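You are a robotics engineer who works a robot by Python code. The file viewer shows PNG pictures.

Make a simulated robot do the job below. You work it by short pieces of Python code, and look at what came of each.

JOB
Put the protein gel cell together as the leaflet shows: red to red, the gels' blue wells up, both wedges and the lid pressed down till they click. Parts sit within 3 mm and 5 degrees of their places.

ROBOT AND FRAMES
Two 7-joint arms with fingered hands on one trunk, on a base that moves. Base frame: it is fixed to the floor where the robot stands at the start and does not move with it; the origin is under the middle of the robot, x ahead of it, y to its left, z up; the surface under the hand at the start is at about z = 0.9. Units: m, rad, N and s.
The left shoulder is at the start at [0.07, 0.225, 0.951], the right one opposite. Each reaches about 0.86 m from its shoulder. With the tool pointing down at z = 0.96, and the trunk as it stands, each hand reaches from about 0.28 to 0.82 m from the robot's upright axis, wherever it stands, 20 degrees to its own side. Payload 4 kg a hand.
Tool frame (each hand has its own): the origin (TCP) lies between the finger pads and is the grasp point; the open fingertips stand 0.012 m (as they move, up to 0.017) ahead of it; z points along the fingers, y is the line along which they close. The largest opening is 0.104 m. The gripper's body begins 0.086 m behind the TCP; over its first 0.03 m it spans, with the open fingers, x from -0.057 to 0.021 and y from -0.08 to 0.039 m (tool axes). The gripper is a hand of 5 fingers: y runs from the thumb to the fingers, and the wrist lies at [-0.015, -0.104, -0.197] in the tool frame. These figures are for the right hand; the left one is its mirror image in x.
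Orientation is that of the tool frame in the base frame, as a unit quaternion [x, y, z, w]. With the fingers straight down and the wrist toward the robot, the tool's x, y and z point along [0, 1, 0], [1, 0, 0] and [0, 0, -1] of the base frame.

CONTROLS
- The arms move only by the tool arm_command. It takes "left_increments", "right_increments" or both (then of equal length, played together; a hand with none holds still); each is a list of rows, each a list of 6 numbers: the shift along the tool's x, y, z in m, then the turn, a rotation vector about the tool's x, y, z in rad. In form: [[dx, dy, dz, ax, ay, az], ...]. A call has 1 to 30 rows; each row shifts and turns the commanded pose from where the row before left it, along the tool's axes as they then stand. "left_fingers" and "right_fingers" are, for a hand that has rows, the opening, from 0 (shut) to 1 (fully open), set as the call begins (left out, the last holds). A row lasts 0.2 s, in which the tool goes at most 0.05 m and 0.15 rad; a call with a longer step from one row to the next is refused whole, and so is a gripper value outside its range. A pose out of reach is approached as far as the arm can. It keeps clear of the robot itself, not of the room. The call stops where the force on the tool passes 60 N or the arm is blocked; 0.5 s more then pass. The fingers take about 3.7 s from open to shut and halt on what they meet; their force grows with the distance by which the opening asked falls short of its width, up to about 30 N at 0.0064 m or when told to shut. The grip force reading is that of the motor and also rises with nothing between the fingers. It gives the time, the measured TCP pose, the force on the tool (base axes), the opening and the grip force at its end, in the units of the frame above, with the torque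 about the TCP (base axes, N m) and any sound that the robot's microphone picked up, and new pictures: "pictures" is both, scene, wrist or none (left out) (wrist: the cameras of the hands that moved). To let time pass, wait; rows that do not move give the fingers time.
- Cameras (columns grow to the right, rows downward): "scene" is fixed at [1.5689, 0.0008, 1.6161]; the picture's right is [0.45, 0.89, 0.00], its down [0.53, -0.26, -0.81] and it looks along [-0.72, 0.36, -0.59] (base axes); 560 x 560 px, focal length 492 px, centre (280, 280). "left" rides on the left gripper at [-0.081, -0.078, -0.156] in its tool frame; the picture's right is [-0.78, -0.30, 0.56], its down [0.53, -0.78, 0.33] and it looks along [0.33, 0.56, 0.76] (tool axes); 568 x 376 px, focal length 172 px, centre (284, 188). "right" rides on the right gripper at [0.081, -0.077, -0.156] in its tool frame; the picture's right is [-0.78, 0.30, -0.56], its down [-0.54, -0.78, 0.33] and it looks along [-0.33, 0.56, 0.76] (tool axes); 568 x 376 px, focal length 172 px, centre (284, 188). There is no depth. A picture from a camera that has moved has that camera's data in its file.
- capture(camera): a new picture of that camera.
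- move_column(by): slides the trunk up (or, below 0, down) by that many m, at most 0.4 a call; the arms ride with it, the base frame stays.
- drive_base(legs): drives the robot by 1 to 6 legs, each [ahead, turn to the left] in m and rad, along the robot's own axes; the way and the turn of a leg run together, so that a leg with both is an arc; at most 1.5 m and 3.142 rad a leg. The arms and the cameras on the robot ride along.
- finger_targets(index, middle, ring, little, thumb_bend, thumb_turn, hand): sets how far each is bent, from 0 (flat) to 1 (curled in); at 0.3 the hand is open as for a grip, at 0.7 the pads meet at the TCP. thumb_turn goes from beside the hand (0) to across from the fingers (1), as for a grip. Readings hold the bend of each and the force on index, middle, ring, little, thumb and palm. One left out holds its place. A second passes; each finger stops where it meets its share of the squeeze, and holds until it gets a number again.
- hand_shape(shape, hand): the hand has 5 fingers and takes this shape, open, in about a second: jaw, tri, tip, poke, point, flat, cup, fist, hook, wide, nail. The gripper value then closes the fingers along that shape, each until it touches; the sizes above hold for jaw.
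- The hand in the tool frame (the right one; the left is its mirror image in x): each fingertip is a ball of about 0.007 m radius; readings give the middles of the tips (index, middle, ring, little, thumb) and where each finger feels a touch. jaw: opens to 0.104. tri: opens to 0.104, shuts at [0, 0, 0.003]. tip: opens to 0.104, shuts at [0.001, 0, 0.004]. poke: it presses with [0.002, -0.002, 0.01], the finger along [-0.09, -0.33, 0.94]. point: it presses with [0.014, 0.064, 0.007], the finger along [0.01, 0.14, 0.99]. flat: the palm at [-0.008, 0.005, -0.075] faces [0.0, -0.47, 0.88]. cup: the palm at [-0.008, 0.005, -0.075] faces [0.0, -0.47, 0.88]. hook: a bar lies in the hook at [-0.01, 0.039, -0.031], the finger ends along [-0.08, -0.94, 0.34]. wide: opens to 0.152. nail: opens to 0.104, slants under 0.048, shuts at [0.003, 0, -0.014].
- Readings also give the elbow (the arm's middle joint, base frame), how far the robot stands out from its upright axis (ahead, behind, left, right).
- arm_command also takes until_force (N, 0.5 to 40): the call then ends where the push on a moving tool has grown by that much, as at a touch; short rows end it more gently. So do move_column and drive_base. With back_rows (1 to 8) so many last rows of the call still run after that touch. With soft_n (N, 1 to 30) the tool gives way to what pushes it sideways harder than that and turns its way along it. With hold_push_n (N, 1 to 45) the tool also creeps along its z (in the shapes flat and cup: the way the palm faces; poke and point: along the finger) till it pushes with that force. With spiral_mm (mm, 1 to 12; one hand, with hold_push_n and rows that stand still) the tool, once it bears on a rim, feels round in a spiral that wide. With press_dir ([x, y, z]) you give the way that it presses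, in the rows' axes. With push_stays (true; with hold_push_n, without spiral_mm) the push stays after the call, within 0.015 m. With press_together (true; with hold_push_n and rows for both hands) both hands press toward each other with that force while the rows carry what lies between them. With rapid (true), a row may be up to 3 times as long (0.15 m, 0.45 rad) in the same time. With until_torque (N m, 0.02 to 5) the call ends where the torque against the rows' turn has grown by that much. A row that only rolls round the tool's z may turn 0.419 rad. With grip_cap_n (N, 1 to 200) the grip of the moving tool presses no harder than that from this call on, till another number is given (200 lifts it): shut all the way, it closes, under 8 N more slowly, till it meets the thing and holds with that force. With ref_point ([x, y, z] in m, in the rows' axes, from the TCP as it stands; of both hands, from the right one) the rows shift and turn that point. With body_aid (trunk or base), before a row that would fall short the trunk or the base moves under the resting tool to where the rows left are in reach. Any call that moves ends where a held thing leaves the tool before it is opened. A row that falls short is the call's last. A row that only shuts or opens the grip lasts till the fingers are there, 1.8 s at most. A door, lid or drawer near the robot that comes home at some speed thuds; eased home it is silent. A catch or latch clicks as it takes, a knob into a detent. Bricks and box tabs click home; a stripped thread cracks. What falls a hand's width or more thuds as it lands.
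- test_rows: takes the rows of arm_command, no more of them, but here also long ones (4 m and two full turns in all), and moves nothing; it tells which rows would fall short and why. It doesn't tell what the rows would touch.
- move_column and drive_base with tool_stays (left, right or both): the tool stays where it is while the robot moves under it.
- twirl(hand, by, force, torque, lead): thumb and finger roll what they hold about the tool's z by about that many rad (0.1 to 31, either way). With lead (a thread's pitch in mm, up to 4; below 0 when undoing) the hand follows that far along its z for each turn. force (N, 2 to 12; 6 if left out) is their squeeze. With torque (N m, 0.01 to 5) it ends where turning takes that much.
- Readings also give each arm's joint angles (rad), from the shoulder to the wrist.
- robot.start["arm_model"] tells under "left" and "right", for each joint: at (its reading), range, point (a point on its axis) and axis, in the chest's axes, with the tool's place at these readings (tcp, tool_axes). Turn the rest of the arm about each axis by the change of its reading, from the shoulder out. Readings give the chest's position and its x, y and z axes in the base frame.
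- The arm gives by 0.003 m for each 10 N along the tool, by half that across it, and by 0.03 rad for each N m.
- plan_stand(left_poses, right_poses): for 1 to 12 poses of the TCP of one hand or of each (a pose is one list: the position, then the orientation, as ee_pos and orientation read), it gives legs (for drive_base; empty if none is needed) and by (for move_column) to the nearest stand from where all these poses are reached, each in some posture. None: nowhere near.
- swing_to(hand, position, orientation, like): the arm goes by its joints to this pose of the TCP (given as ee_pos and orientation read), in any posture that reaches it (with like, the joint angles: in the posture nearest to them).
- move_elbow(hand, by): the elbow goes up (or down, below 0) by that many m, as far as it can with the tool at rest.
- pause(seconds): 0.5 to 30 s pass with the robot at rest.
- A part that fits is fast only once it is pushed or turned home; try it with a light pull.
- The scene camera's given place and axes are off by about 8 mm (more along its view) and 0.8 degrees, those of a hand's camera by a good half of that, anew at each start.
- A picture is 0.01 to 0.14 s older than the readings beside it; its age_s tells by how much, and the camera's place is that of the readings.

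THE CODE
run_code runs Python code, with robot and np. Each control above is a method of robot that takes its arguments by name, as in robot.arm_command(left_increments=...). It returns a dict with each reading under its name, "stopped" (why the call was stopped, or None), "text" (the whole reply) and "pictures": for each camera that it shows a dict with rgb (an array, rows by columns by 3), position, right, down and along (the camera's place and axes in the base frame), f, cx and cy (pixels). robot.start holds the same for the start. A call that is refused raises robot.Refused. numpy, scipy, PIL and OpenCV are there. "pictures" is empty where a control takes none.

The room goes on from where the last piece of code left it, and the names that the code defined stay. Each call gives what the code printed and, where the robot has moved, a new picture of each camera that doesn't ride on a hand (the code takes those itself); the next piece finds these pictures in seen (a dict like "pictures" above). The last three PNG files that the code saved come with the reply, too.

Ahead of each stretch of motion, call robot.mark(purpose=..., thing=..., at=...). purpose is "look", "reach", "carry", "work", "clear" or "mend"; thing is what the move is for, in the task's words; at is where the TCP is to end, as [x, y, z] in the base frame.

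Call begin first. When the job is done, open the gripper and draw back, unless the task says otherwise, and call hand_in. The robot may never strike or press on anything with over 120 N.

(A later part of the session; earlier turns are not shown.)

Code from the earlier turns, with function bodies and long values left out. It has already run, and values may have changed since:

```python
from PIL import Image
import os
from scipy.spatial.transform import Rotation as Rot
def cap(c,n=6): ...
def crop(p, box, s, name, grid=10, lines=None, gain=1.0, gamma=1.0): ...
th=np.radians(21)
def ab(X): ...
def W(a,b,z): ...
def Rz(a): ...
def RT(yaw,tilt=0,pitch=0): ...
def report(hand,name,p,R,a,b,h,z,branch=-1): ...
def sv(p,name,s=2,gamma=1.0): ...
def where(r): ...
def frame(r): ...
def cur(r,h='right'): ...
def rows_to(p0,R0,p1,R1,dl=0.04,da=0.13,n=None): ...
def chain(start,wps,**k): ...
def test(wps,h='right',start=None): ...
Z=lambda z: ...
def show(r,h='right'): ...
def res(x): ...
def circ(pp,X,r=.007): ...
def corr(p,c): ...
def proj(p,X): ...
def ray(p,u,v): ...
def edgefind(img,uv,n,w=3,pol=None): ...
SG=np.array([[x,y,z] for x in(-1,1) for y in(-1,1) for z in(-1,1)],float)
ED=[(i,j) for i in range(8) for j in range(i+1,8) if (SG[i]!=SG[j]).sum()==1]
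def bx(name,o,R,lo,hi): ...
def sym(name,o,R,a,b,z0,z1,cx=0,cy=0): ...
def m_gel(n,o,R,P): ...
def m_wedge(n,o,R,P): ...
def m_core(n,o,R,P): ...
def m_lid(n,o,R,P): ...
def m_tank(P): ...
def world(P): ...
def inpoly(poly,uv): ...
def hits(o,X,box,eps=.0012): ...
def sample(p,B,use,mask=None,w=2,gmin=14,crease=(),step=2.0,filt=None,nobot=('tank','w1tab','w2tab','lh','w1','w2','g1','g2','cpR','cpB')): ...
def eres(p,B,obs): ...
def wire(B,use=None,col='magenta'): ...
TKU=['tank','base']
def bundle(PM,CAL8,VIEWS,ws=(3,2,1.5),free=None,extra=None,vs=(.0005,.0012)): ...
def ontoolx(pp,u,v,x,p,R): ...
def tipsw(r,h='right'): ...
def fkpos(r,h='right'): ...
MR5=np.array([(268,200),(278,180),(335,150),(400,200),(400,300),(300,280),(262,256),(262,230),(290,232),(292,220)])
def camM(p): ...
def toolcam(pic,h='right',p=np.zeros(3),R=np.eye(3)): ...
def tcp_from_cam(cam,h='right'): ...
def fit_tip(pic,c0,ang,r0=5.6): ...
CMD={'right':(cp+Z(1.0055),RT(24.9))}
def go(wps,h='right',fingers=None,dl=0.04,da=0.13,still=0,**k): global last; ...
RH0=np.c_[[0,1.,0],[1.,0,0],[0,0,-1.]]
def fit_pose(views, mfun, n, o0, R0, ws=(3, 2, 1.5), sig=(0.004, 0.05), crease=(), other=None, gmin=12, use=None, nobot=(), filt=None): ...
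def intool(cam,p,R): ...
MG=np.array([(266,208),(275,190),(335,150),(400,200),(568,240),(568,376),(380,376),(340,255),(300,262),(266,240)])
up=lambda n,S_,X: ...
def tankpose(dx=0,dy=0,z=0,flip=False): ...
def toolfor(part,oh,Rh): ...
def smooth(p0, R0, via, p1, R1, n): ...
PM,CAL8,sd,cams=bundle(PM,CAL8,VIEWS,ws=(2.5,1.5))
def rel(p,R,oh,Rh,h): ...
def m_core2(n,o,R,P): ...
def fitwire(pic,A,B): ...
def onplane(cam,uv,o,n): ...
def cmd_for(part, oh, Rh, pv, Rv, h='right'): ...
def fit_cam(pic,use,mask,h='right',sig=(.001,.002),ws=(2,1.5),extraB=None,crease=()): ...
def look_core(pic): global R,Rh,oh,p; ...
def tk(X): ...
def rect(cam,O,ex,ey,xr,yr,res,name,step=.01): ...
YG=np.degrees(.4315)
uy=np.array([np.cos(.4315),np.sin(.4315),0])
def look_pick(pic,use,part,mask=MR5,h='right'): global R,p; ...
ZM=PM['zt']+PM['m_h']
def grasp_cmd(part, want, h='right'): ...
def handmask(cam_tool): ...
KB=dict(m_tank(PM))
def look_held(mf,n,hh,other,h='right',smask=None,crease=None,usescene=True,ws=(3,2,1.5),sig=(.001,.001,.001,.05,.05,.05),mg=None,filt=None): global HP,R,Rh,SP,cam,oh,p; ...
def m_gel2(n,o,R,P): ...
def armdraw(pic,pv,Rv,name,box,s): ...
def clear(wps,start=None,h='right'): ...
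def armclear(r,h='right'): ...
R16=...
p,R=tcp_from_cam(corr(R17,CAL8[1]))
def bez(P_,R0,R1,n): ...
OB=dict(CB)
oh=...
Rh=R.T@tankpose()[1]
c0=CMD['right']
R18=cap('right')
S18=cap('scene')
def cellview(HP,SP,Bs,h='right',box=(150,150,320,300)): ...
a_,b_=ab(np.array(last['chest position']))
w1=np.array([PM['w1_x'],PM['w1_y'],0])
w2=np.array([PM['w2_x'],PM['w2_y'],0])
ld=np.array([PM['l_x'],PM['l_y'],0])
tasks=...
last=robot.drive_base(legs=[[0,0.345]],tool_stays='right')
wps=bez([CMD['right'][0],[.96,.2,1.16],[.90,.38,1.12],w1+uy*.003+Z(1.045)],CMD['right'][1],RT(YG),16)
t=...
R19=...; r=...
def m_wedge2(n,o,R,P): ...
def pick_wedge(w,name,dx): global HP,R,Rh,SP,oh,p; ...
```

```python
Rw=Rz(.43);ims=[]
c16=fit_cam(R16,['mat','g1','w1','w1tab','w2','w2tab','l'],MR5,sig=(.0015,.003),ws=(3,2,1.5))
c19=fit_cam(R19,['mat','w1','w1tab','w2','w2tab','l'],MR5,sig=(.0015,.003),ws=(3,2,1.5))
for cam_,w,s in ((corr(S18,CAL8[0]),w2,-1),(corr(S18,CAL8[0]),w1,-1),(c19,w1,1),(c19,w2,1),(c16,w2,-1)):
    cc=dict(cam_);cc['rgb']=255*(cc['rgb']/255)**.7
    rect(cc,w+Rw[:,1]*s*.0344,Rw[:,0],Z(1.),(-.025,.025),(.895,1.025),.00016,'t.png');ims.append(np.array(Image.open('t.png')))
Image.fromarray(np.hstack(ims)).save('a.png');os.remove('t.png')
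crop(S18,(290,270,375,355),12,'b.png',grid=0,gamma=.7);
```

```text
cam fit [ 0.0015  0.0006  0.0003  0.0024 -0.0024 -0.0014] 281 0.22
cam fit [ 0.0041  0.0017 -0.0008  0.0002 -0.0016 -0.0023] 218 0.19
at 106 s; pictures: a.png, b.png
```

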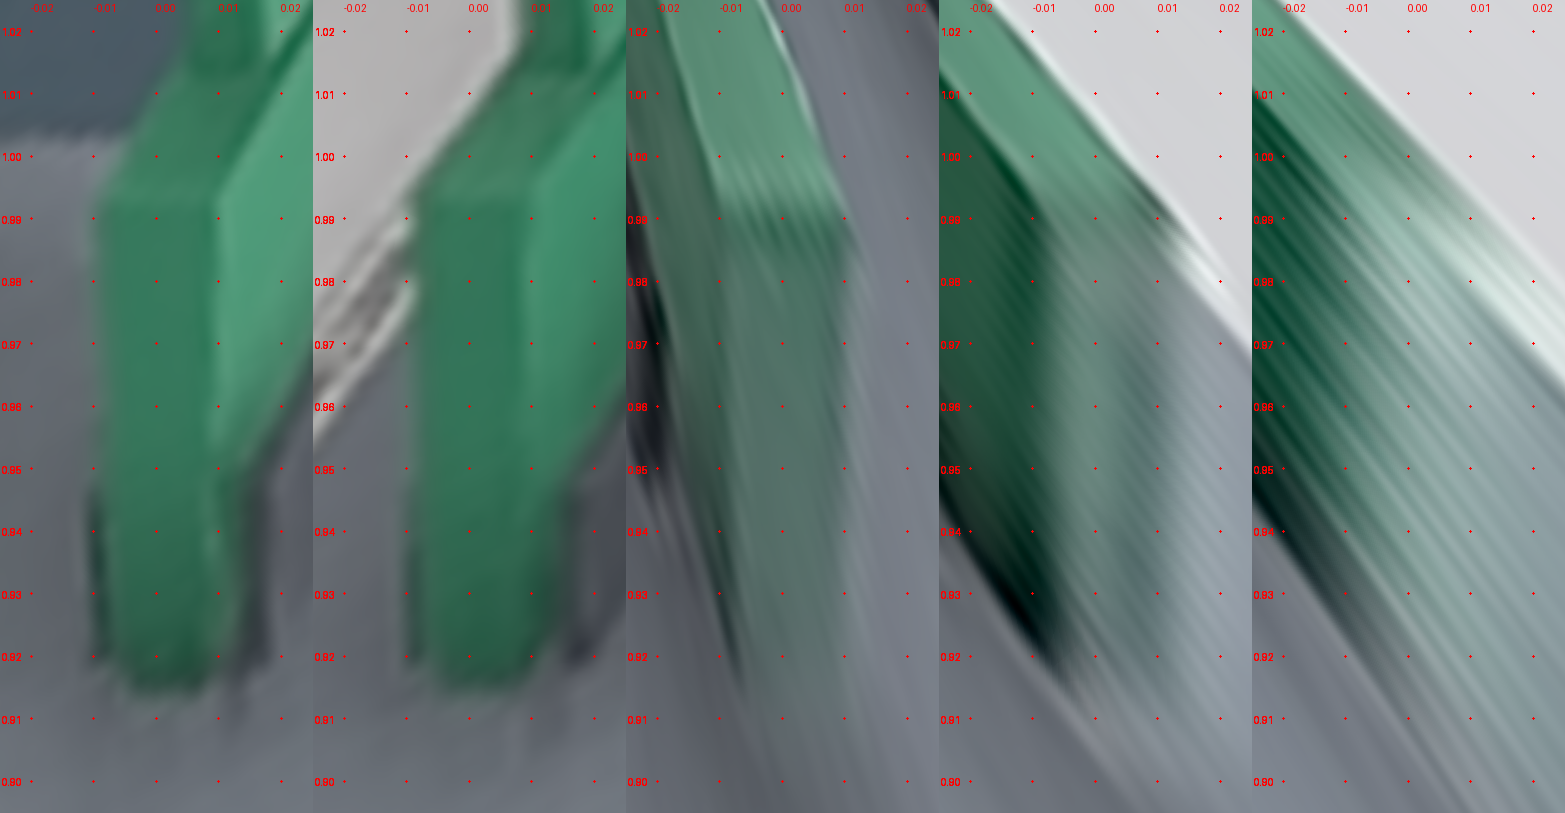

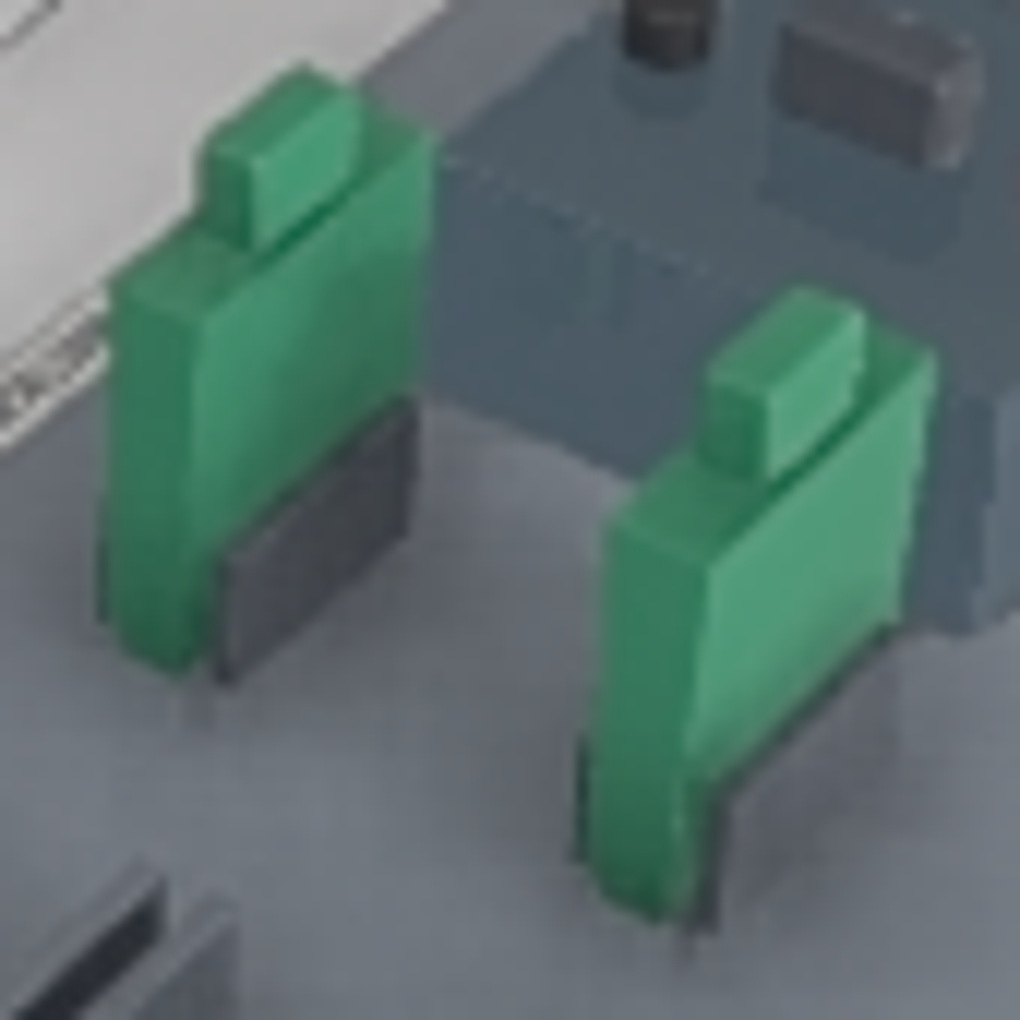

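```python
import inspect
TAPER={'w':.16,'wA':.16,'wB':.16}
def loc(n,S_,h):
    L=np.array(S_*h,float);T=TAPER.get(n,0)
    if T: L[...,0]*=1-T*(1-np.asarray(S_)[...,2])/2
    return L
def sample(p,B,use,mask=None,w=2,gmin=14,crease=(),step=2.0,filt=None,nobot=('tank','w1tab','w2tab','lh','w1','w2','g1','g2','cpR','cpB')):
    out=[];o=p['position'];H,Wd=p['rgb'].shape[:2]
    for n in use:
        c,R,h=B[n];ol=(o-c)@R
        for i,j in ED:
            ax=[k for k in range(3) if SG[i][k]==SG[j][k]];vis=[SG[i][k]*ol[k]>h[k] for k in ax]
            if not(sum(vis)==1 or (n in crease and sum(vis)==2)): continue
            if n=='table' and (SG[i][2]<0 or SG[i][0]>0): continue
            if n in nobot and SG[j][2]<0: continue
            if n in('cpR','cpB') and SG[i][2]>0: continue
            A=c+R@loc(n,SG[i],h);Bb=c+R@loc(n,SG[j],h)
            if n=='table': t=np.linspace(.01,.99 if SG[i][0]==SG[j][0] else .45,40)
            else:
                if min((A-o)@p['along'],(Bb-o)@p['along'])<.02: continue
                Lp=np.linalg.norm(proj(p,A)-proj(p,Bb))
                if Lp<5: continue
                t=np.linspace(2/Lp,1-2/Lp,int(np.clip((Lp-4)/step,1,25)))
            S_=SG[i]+t[:,None]*(SG[j]-SG[i]);X=c+loc(n,S_,h)@R.T;ok=(X-o)@p['along']>.03
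            uv=proj(p,X);d=proj(p,X+(Bb-A)*1e-3)-uv;d/=np.linalg.norm(d,axis=1)[:,None];nn=np.c_[-d[:,1],d[:,0]]
            ok&=(uv[:,0]>3)&(uv[:,0]<Wd-3)&(uv[:,1]>3)&(uv[:,1]<H-3)
            for mk in ([] if mask is None else mask if isinstance(mask,list) else [mask]): ok&=~inpoly(mk,uv)
            for m,b in B.items():
                if m!=n and m not in('table','mat'): ok&=~hits(o,X,b)
            if filt: ok&=filt(n,S_,X)
            if not ok.any(): continue
            off,g=edgefind(p['rgb'],uv[ok],nn[ok],w);k=g>gmin
            if k.any(): out.append((n,S_[ok][k],(uv[ok]+off[:,None]*nn[ok])[k],nn[ok][k]))
    return out
def eres(p,B,obs): return [((proj(p,B[n][0]+loc(n,S_,B[n][2])@B[n][1].T)-uv)*nn).sum(1) for n,S_,uv,nn in obs]
def wire(B,use=None,col='magenta'):
    return [(B[n][0]+B[n][1]@loc(n,SG[i],B[n][2]),B[n][0]+B[n][1]@loc(n,SG[j],B[n][2]),col) for n in (use or B) if n!='table' for i,j in ED]
def m_wedge2(n,o,R,P): return [sym(n,o,R,.0096,P['w_w'],-.097,-P['tab_h']),sym(n+'tab',o,R,P['tab_t'],P['tab_w'],-P['tab_h'],0)]
def refit_wedge():
    global oh,Rh
    sc=intool(corr(SP,CAL8[0]),p,R);tc=toolcam(HP)
    oh,Rh,Bh=fit_pose([(tc,MG)],m_wedge2,'w',oh,RH0,crease=('w',),sig=(.002,.001,.001,.05,.05,.05),ws=(3,2,1.5))
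refit_wedge()
pT,RT_=toolfor(tankpose(.041,0,1.142),oh,Rh);print(pT)
wps=bez([CMD['right'][0],[.92,.35,1.15],[.96,.14,1.17],pT],CMD['right'][1],RT_,16)
print(clear(wps));t=robot.test_rows(right_increments=chain(CMD['right'],wps+[(pT-Z(.12),RT_)]))['text'];print(t)
if t.startswith('every') and clear(wps)>.03:
    r=go(wps)
    look_held(m_wedge2,'w',.1,OB,ws=(3,2,1.2))
```

```text
fit w o [-0.0018 -0.0001 -0.0071] rot deg [ 1.72 -0.06 -1.88] sd [0.3 0.4 0.8] [0.25 0.17 0.37] [(68, np.float64(0.19))]
[ 0.8625 -0.004   1.1349]
0.077
every row is in reach
right fingertips at the last pose, as now bent (base frame): [[0.874, 0.004, 1.012], [0.876, -0.013, 1.011], [0.856, -0.029, 1.082], [0.854, -0.041, 1.087], [0.852, -0.004, 1.012]]
t 110.1 p [ 0.8629 -0.0038  1.135 ] yaw -3.0 z [ 0.0283 -0.0007 -0.9996] F [-1.6, 0.2, -0.3] M [0.01, 0.03, 0.01] w 0.0073 gf 19.9 ff [9.5, 10.8, 0.1, 0.1, 20.4, 0.1] 
  q [2.258, 0.733, -2.227, 2.314, -0.935, 1.721, 0.525] elb [1.0083, 0.1168, 1.4565] stop None
  * right_touch [[0.0092, 0.0062, 0.0042], [-0.0042, 0.0103, 0.0093], None, None, [0.0001, -0.0062, 0.0025]]
  * right joints allow a turn about the tool's z of [2.618, -0.698]
cam fit [-0.001  -0.0021 -0.0013 -0.0001  0.0029 -0.0023] 166 0.2
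tcp vis [ 0.8619 -0.0014  1.1355] cmd [ 0.8625 -0.004   1.1349]
fit w o [-0.0006 -0.0004 -0.0081] rot deg [0.13 0.76 1.21] sd [0.3 0.4 0.7] [0.21 0.19 0.28] [(75, np.float64(0.18))]
in tank frame: top [0.0401 0.0038 1.1435] bottom [0.0396 0.0048 1.0435] yaw -1.41
fit w o [-0.0014  0.0002 -0.0061] rot deg [-0.01  0.21  0.4 ] sd [0.2 0.2 0.2] [0.19 0.17 0.26] [(73, np.float64(0.23)), (80, np.float64(0.47))]
in tank frame: top [0.0407 0.003  1.1416] bottom [0.0403 0.0043 1.0416] yaw -1.81
at 110 s; pictures: scene, a.png, b.png
```

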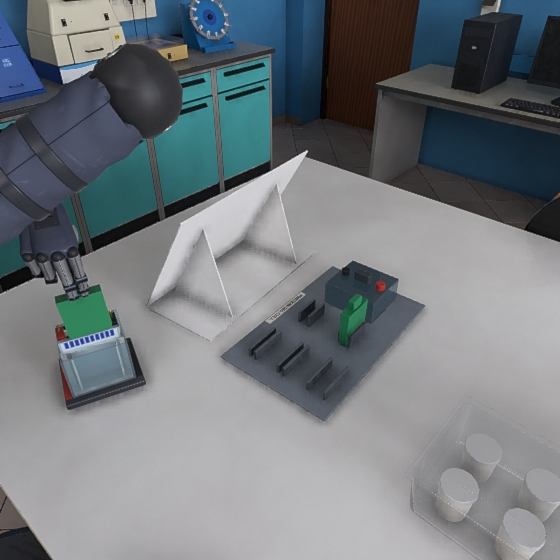

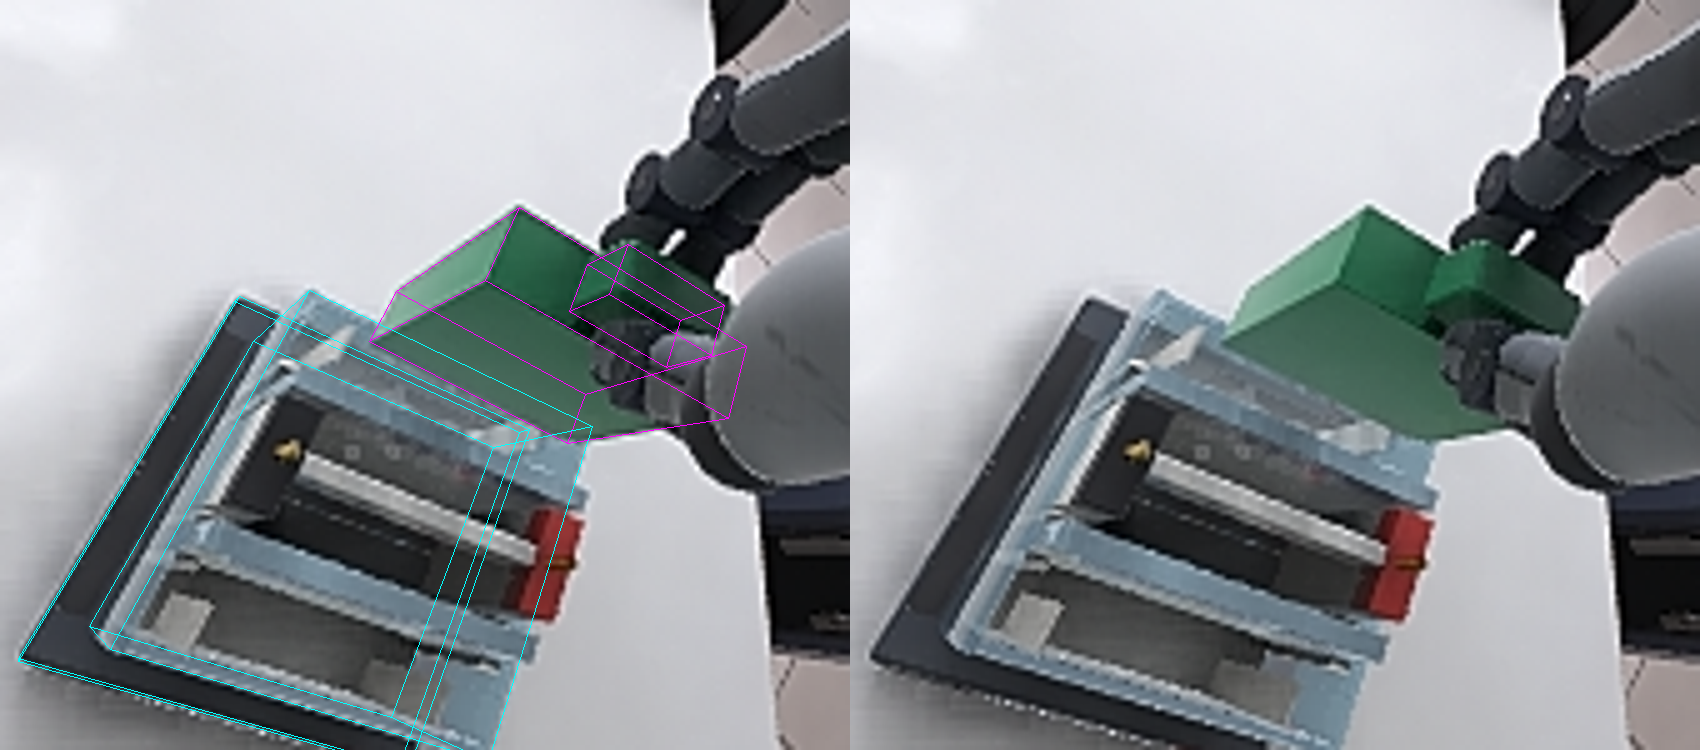

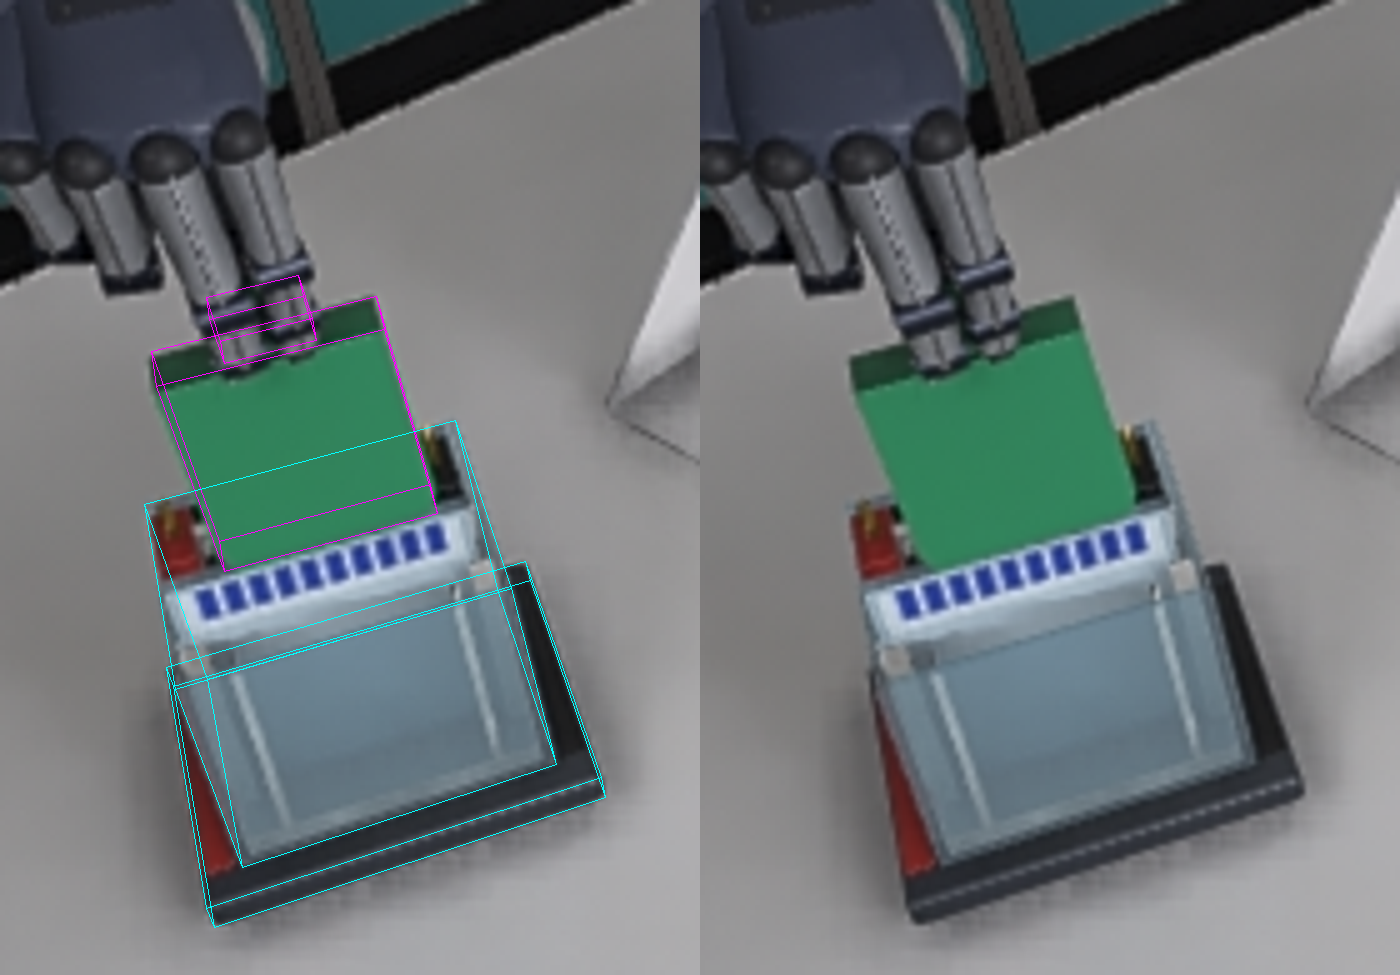

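```python
r=go([cmd_for(tankpose(.038,0,1.112),oh,Rh,p,R)],dl=.007,da=.03)
look_held(m_wedge2,'w',.1,OB,ws=(2,1.2,1.2))
```

```text
t 111.5 p [ 0.8595 -0.0053  1.1062] yaw -0.8 z [ 0.0338 -0.0144 -0.9993] F [-0.6, -0.8, -0.2] M [-0.03, 0.02, 0.01] w 0.0078 gf 19.6 ff [8.6, 12.2, 0.0, 0.0, 20.0, 0.0] 
  q [2.175, 0.7, -2.244, 2.314, -1.007, 1.667, 0.525] elb [0.9935, 0.1204, 1.4387] stop None
  * right_touch [[0.0102, 0.0063, 0.0043], [-0.0083, 0.0064, 0.0035], None, None, [0.0016, -0.0069, 0.0027]]
  * right joints allow a turn about the tool's z of [2.618, -0.524]
cam fit [-0.0023 -0.002  -0.0003 -0.001   0.0039 -0.0038] 167 0.17
tcp vis [ 0.8587 -0.004   1.107 ] cmd [ 0.8597 -0.007   1.1054]
fit w o [-0.0004  0.0005 -0.0061] rot deg [ 1.15 -0.36  5.15] sd [0.3 0.4 0.8] [0.27 0.27 0.35] [(59, np.float64(0.24))]
in tank frame: top [0.0378 0.0014 1.1131] bottom [0.0363 0.0012 1.0132] yaw -4.91
fit w o [-0.0003 -0.0003 -0.0061] rot deg [-2.11 -1.31  1.2 ] sd [0.2 0.2 0.2] [0.2  0.17 0.26] [(61, np.float64(0.18)), (67, np.float64(0.64))]
in tank frame: top [0.0371 0.0015 1.1131] bottom [ 0.0392 -0.0009  1.0131] yaw -6.11
at 112 s; pictures: scene, a.png, b.png
```

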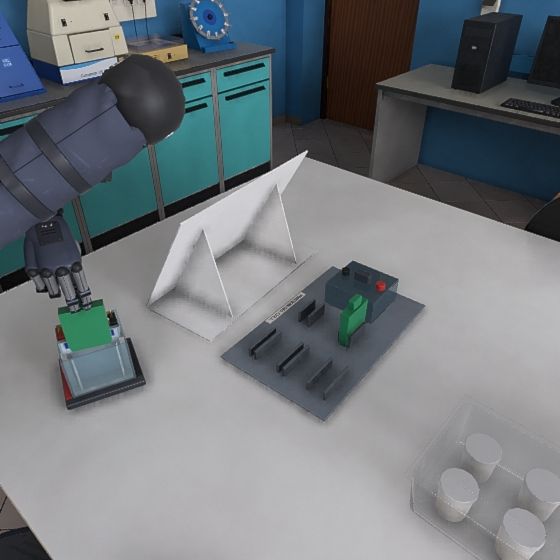

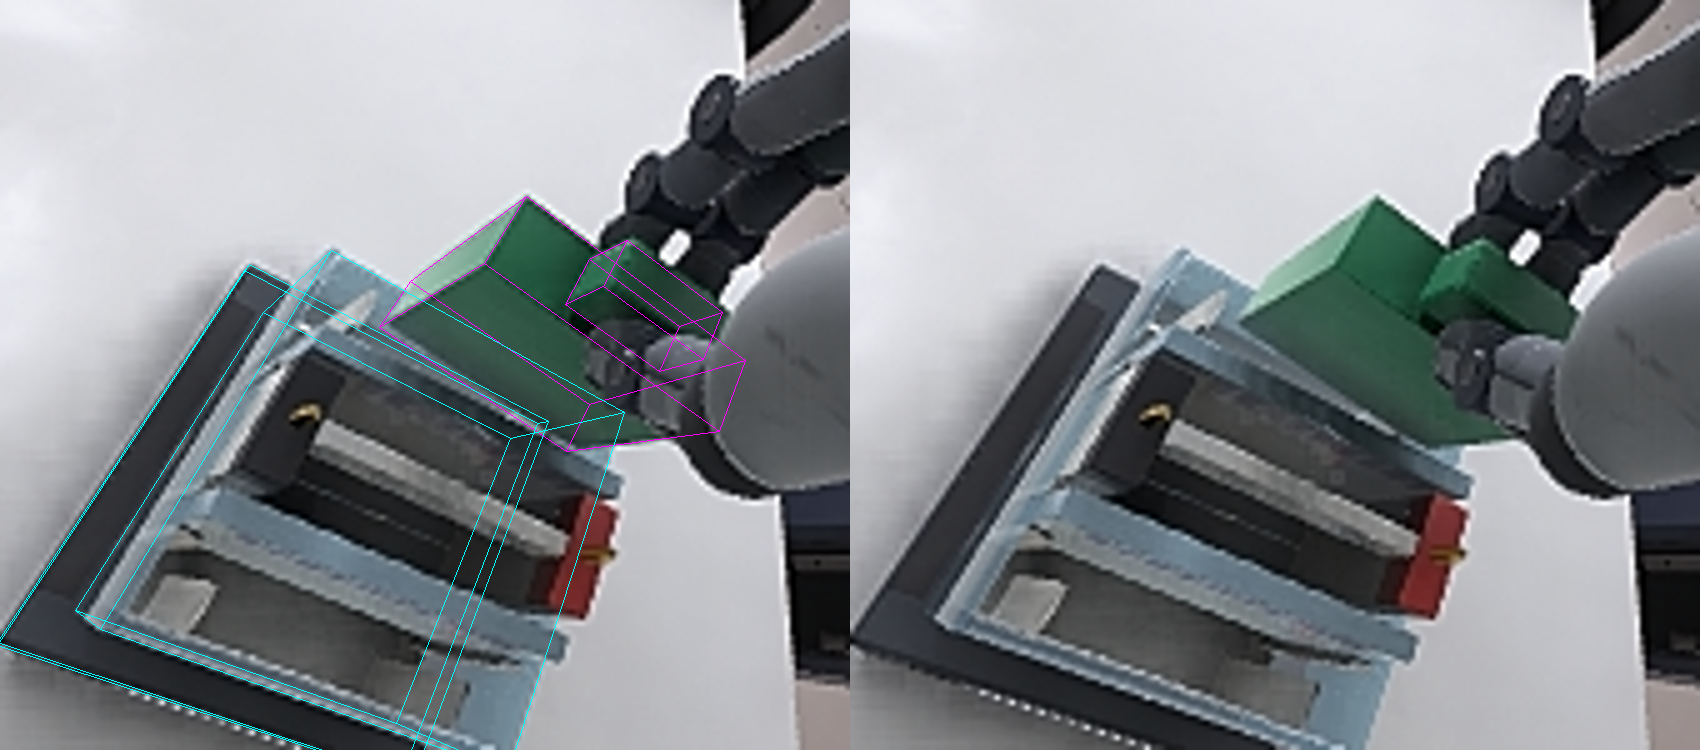

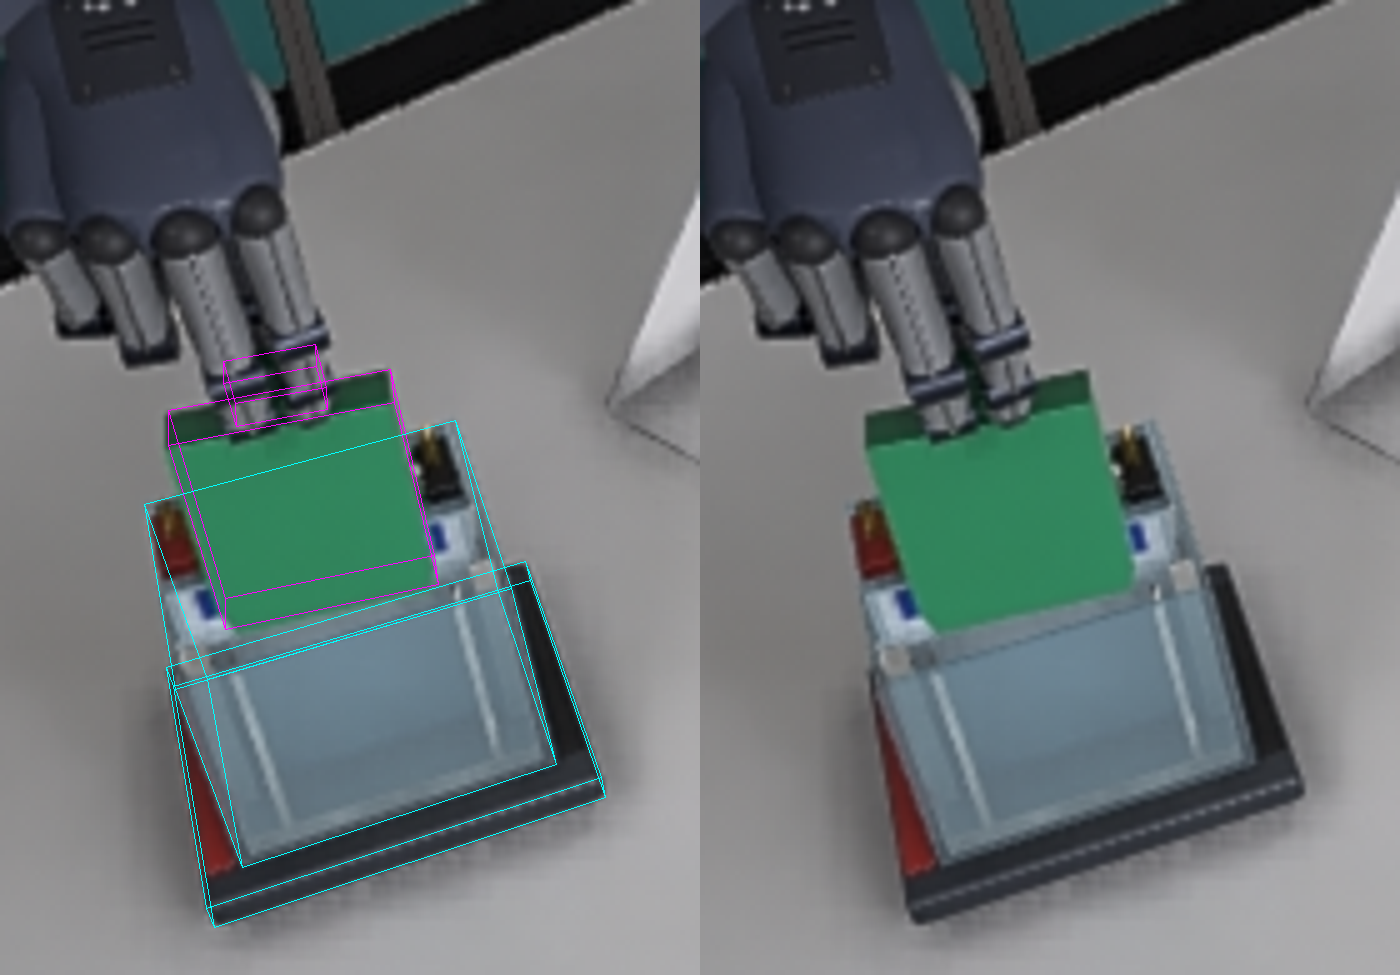

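```python
tc=toolcam(HP);sc=intool(corr(SP,CAL8[0]),p,R)
oh,Rh,Bh=fit_pose([(tc,MG),(sc,handmask(sc))],m_wedge2,'w',oh,Rot.from_rotvec(np.radians([-1,0,0])).as_matrix()@Rh,crease=('w',),sig=(.002,.002,.002,.05,.05,.05),ws=(2.5,1.5,1.2),use=['w']);rel(p,R,oh,Rh,.1)
r=go([(*cmd_for(tankpose(.038,0,1.110),oh,Rh,p,R),dict(n=3))])
look_held(m_wedge2,'w',.1,OB,ws=(3,2,1.2,1.2))
```

```text
fit w o [-0.0002 -0.0014 -0.0063] rot deg [-0.66 -0.64  0.78] sd [0.2 0.2 0.2] [0.19 0.16 0.26] [(71, np.float64(0.16)), (72, np.float64(0.49))]
in tank frame: top [0.036  0.0016 1.1132] bottom [ 0.041  -0.0019  1.0134] yaw -6.86
t 112.5 p [ 0.8613 -0.0086  1.1047] yaw 5.6 z [-0.0221  0.0173 -0.9996] F [0.5, 0.0, -0.2] M [0.01, -0.03, -0.02] w 0.0078 gf 20.6 ff [8.6, 12.6, 0.0, 0.0, 19.7, 0.0] 
  q [2.189, 0.709, -2.225, 2.396, -1.089, 1.648, 0.51] elb [0.9915, 0.1198, 1.4424] stop None
  * right_touch [[0.0102, 0.0069, 0.0043], [-0.0073, 0.0068, 0.0034], None, None, [0.0006, -0.007, 0.0035]]
  * right joints allow a turn about the tool's z of [2.618, -0.349]
cam fit [-0.0011 -0.0017 -0.0002 -0.0013  0.0047 -0.0043] 170 0.25
tcp vis [ 0.8605 -0.0062  1.1054] cmd [ 0.8614 -0.0083  1.1021]
fit w o [ 0.     -0.0016 -0.0071] rot deg [-0.6   1.42 -3.81] sd [0.3 0.4 0.7] [0.21 0.2  0.32] [(66, np.float64(0.16))]
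in tank frame: top [ 0.038  -0.0007  1.1125] bottom [0.0383 0.0014 1.0125] yaw 3.44
fit w o [-0.0004 -0.0011 -0.006 ] rot deg [0.08 0.29 0.01] sd [0.2 0.2 0.2] [0.2  0.18 0.31] [(67, np.float64(0.18)), (52, np.float64(0.48))]
in tank frame: top [ 0.0385 -0.0011  1.1114] bottom [0.0386 0.0016 1.0114] yaw 3.43
at 113 s; pictures: scene, a.png, b.png
```

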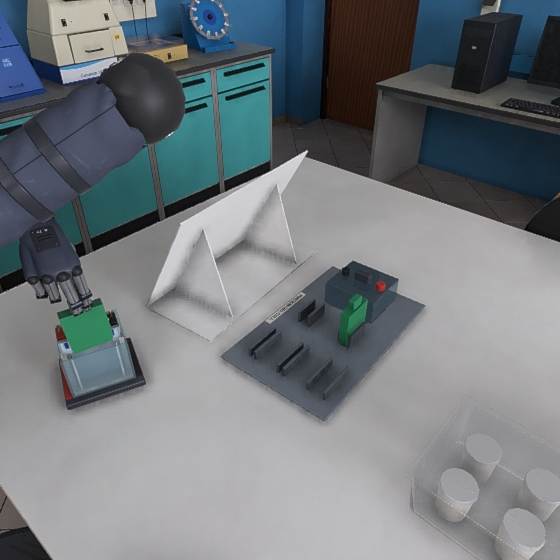

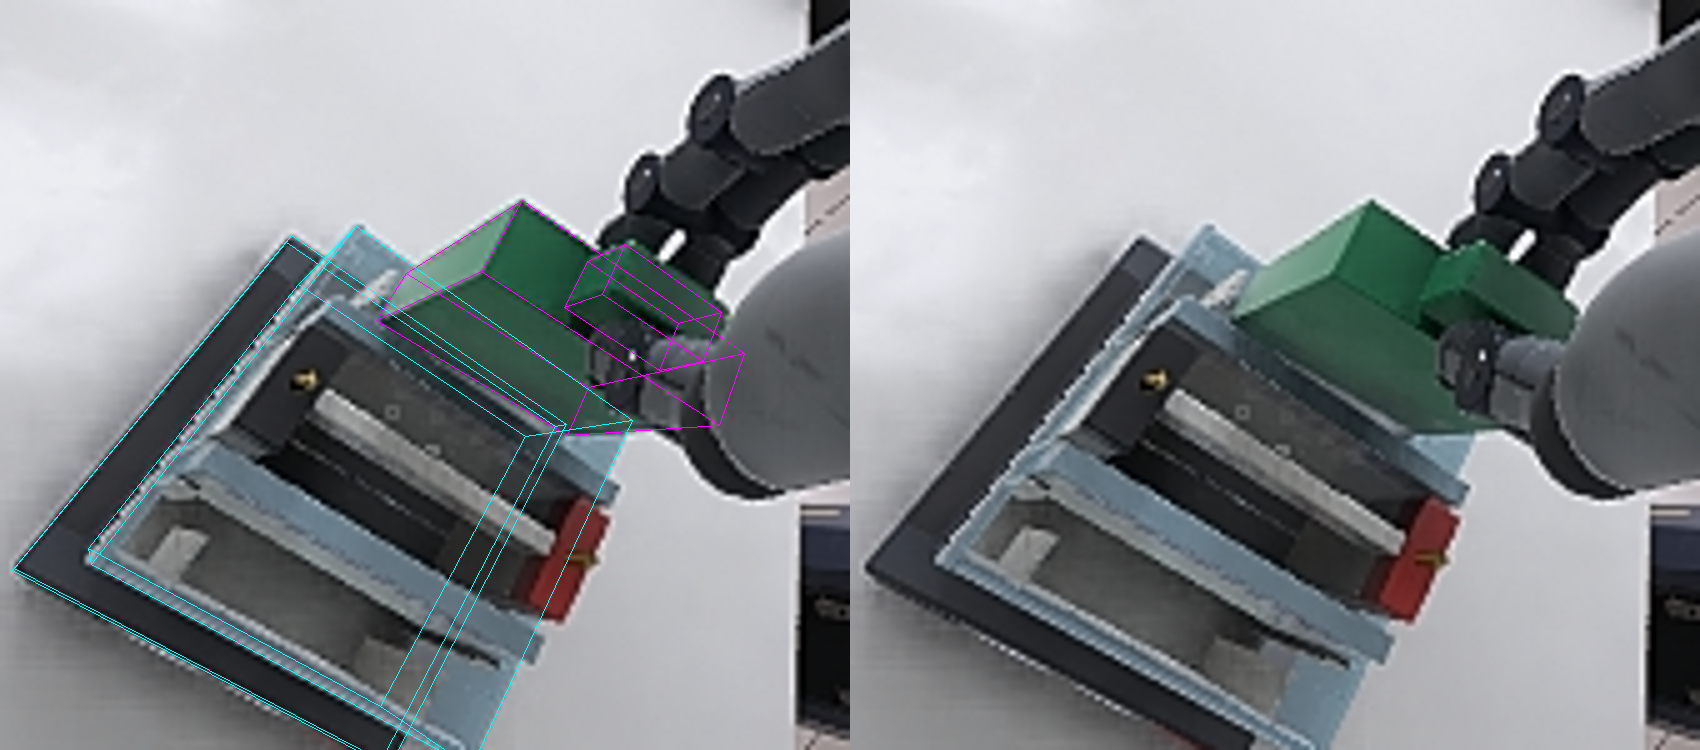

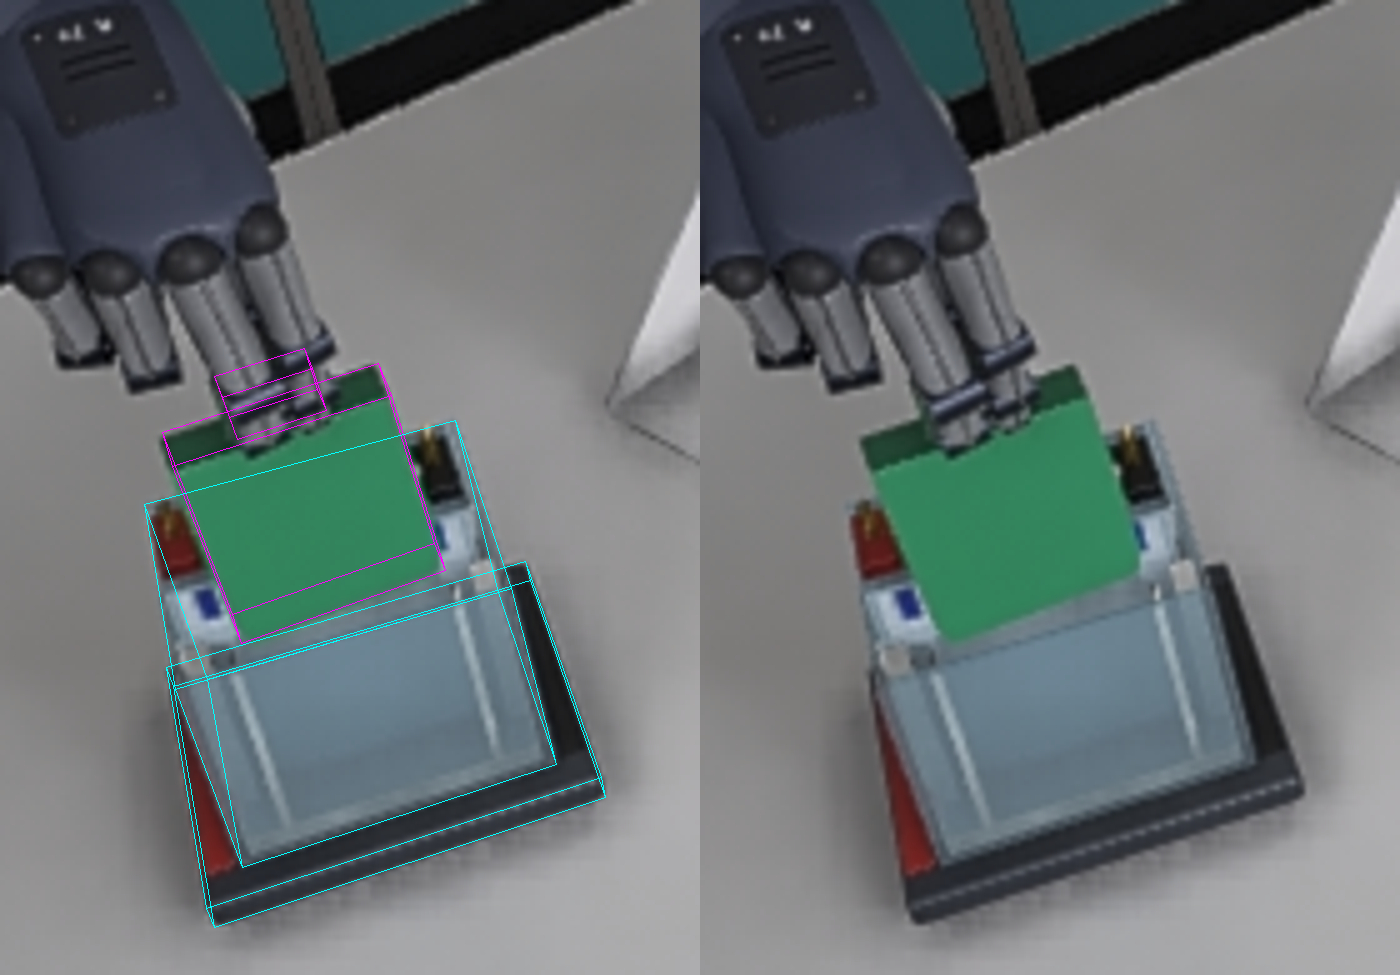

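```python
Rh2=Rot.from_rotvec(np.radians([0,-.4,.7])).as_matrix()@Rh
r=go([(*cmd_for(tankpose(.038,0,1.105),oh,Rh2,p,R),dict(n=2)),(*cmd_for(tankpose(.038,0,1.085),oh,Rh2,p,R),dict(dl=.004)),cmd_for(tankpose(.038,0,1.05),oh,Rh2,p,R),(*cmd_for(tankpose(.038,0,1.042),oh,Rh2,p,R),dict(dl=.003))],dl=.005,until_force=4)
Rh=R.T@tankpose()[1]
look_held(m_wedge2,'w',.1,OB,ws=(2,1.2,1.2),sig=(.001,.001,.001,.02,.02,.04))
```

```text
t 116.9 p [ 0.8597 -0.0076  1.0355] yaw 3.08 z [-0.0241  0.0008 -0.9997] F [0.4, 0.0, 0.3] M [0.0, -0.03, -0.05] w 0.008 gf 19.9 ff [9.8, 11.5, 0.0, 0.0, 20.5, 0.1] 
  q [1.927, 0.728, -2.22, 2.349, -1.293, 1.606, 0.593] elb [0.9798, 0.1411, 1.378] stop stopped in row 18 (right hand): the force on the tool changed by as much as was asked; the commanded pose now lies on the row's line, as far along as the tool got
  * right_touch [[0.01, 0.0076, 0.0041], [-0.0092, 0.0066, 0.0039], None, None, [0.0007, -0.0085, 0.0033]]
  * right joints allow a turn about the tool's z of [2.793, -0.524]
  * stopped in row 18 (right hand) the force on the tool changed by as much as was asked; the commanded pose now lies on the row's line, as far along as the tool got
cam fit [-0.0026 -0.0016 -0.0006 -0.0013  0.0062 -0.0049] 187 0.19
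tcp vis [ 0.8591 -0.0052  1.0361] cmd [ 0.8597 -0.0076  1.0355]
fit w o [-0.0008 -0.0011 -0.0065] rot deg [-0.42  0.97 -3.63] sd [0.3 0.4 0.9] [0.95 0.77 0.94] [(22, np.float64(0.06))]
in tank frame: top [ 0.0371 -0.0003  1.0426] bottom [ 0.0375 -0.0003  0.9426] yaw 1.09
fit w o [-0.0009 -0.001  -0.0067] rot deg [-0.75 -0.13 -1.15] sd [0.3 0.4 0.4] [0.91 0.63 0.84] [(22, np.float64(0.08)), (9, np.float64(0.23))]
in tank frame: top [ 0.0372 -0.0004  1.0428] bottom [ 0.0389 -0.0004  0.9428] yaw 2.24
at 117 s; pictures: scene, a.png, b.png
```

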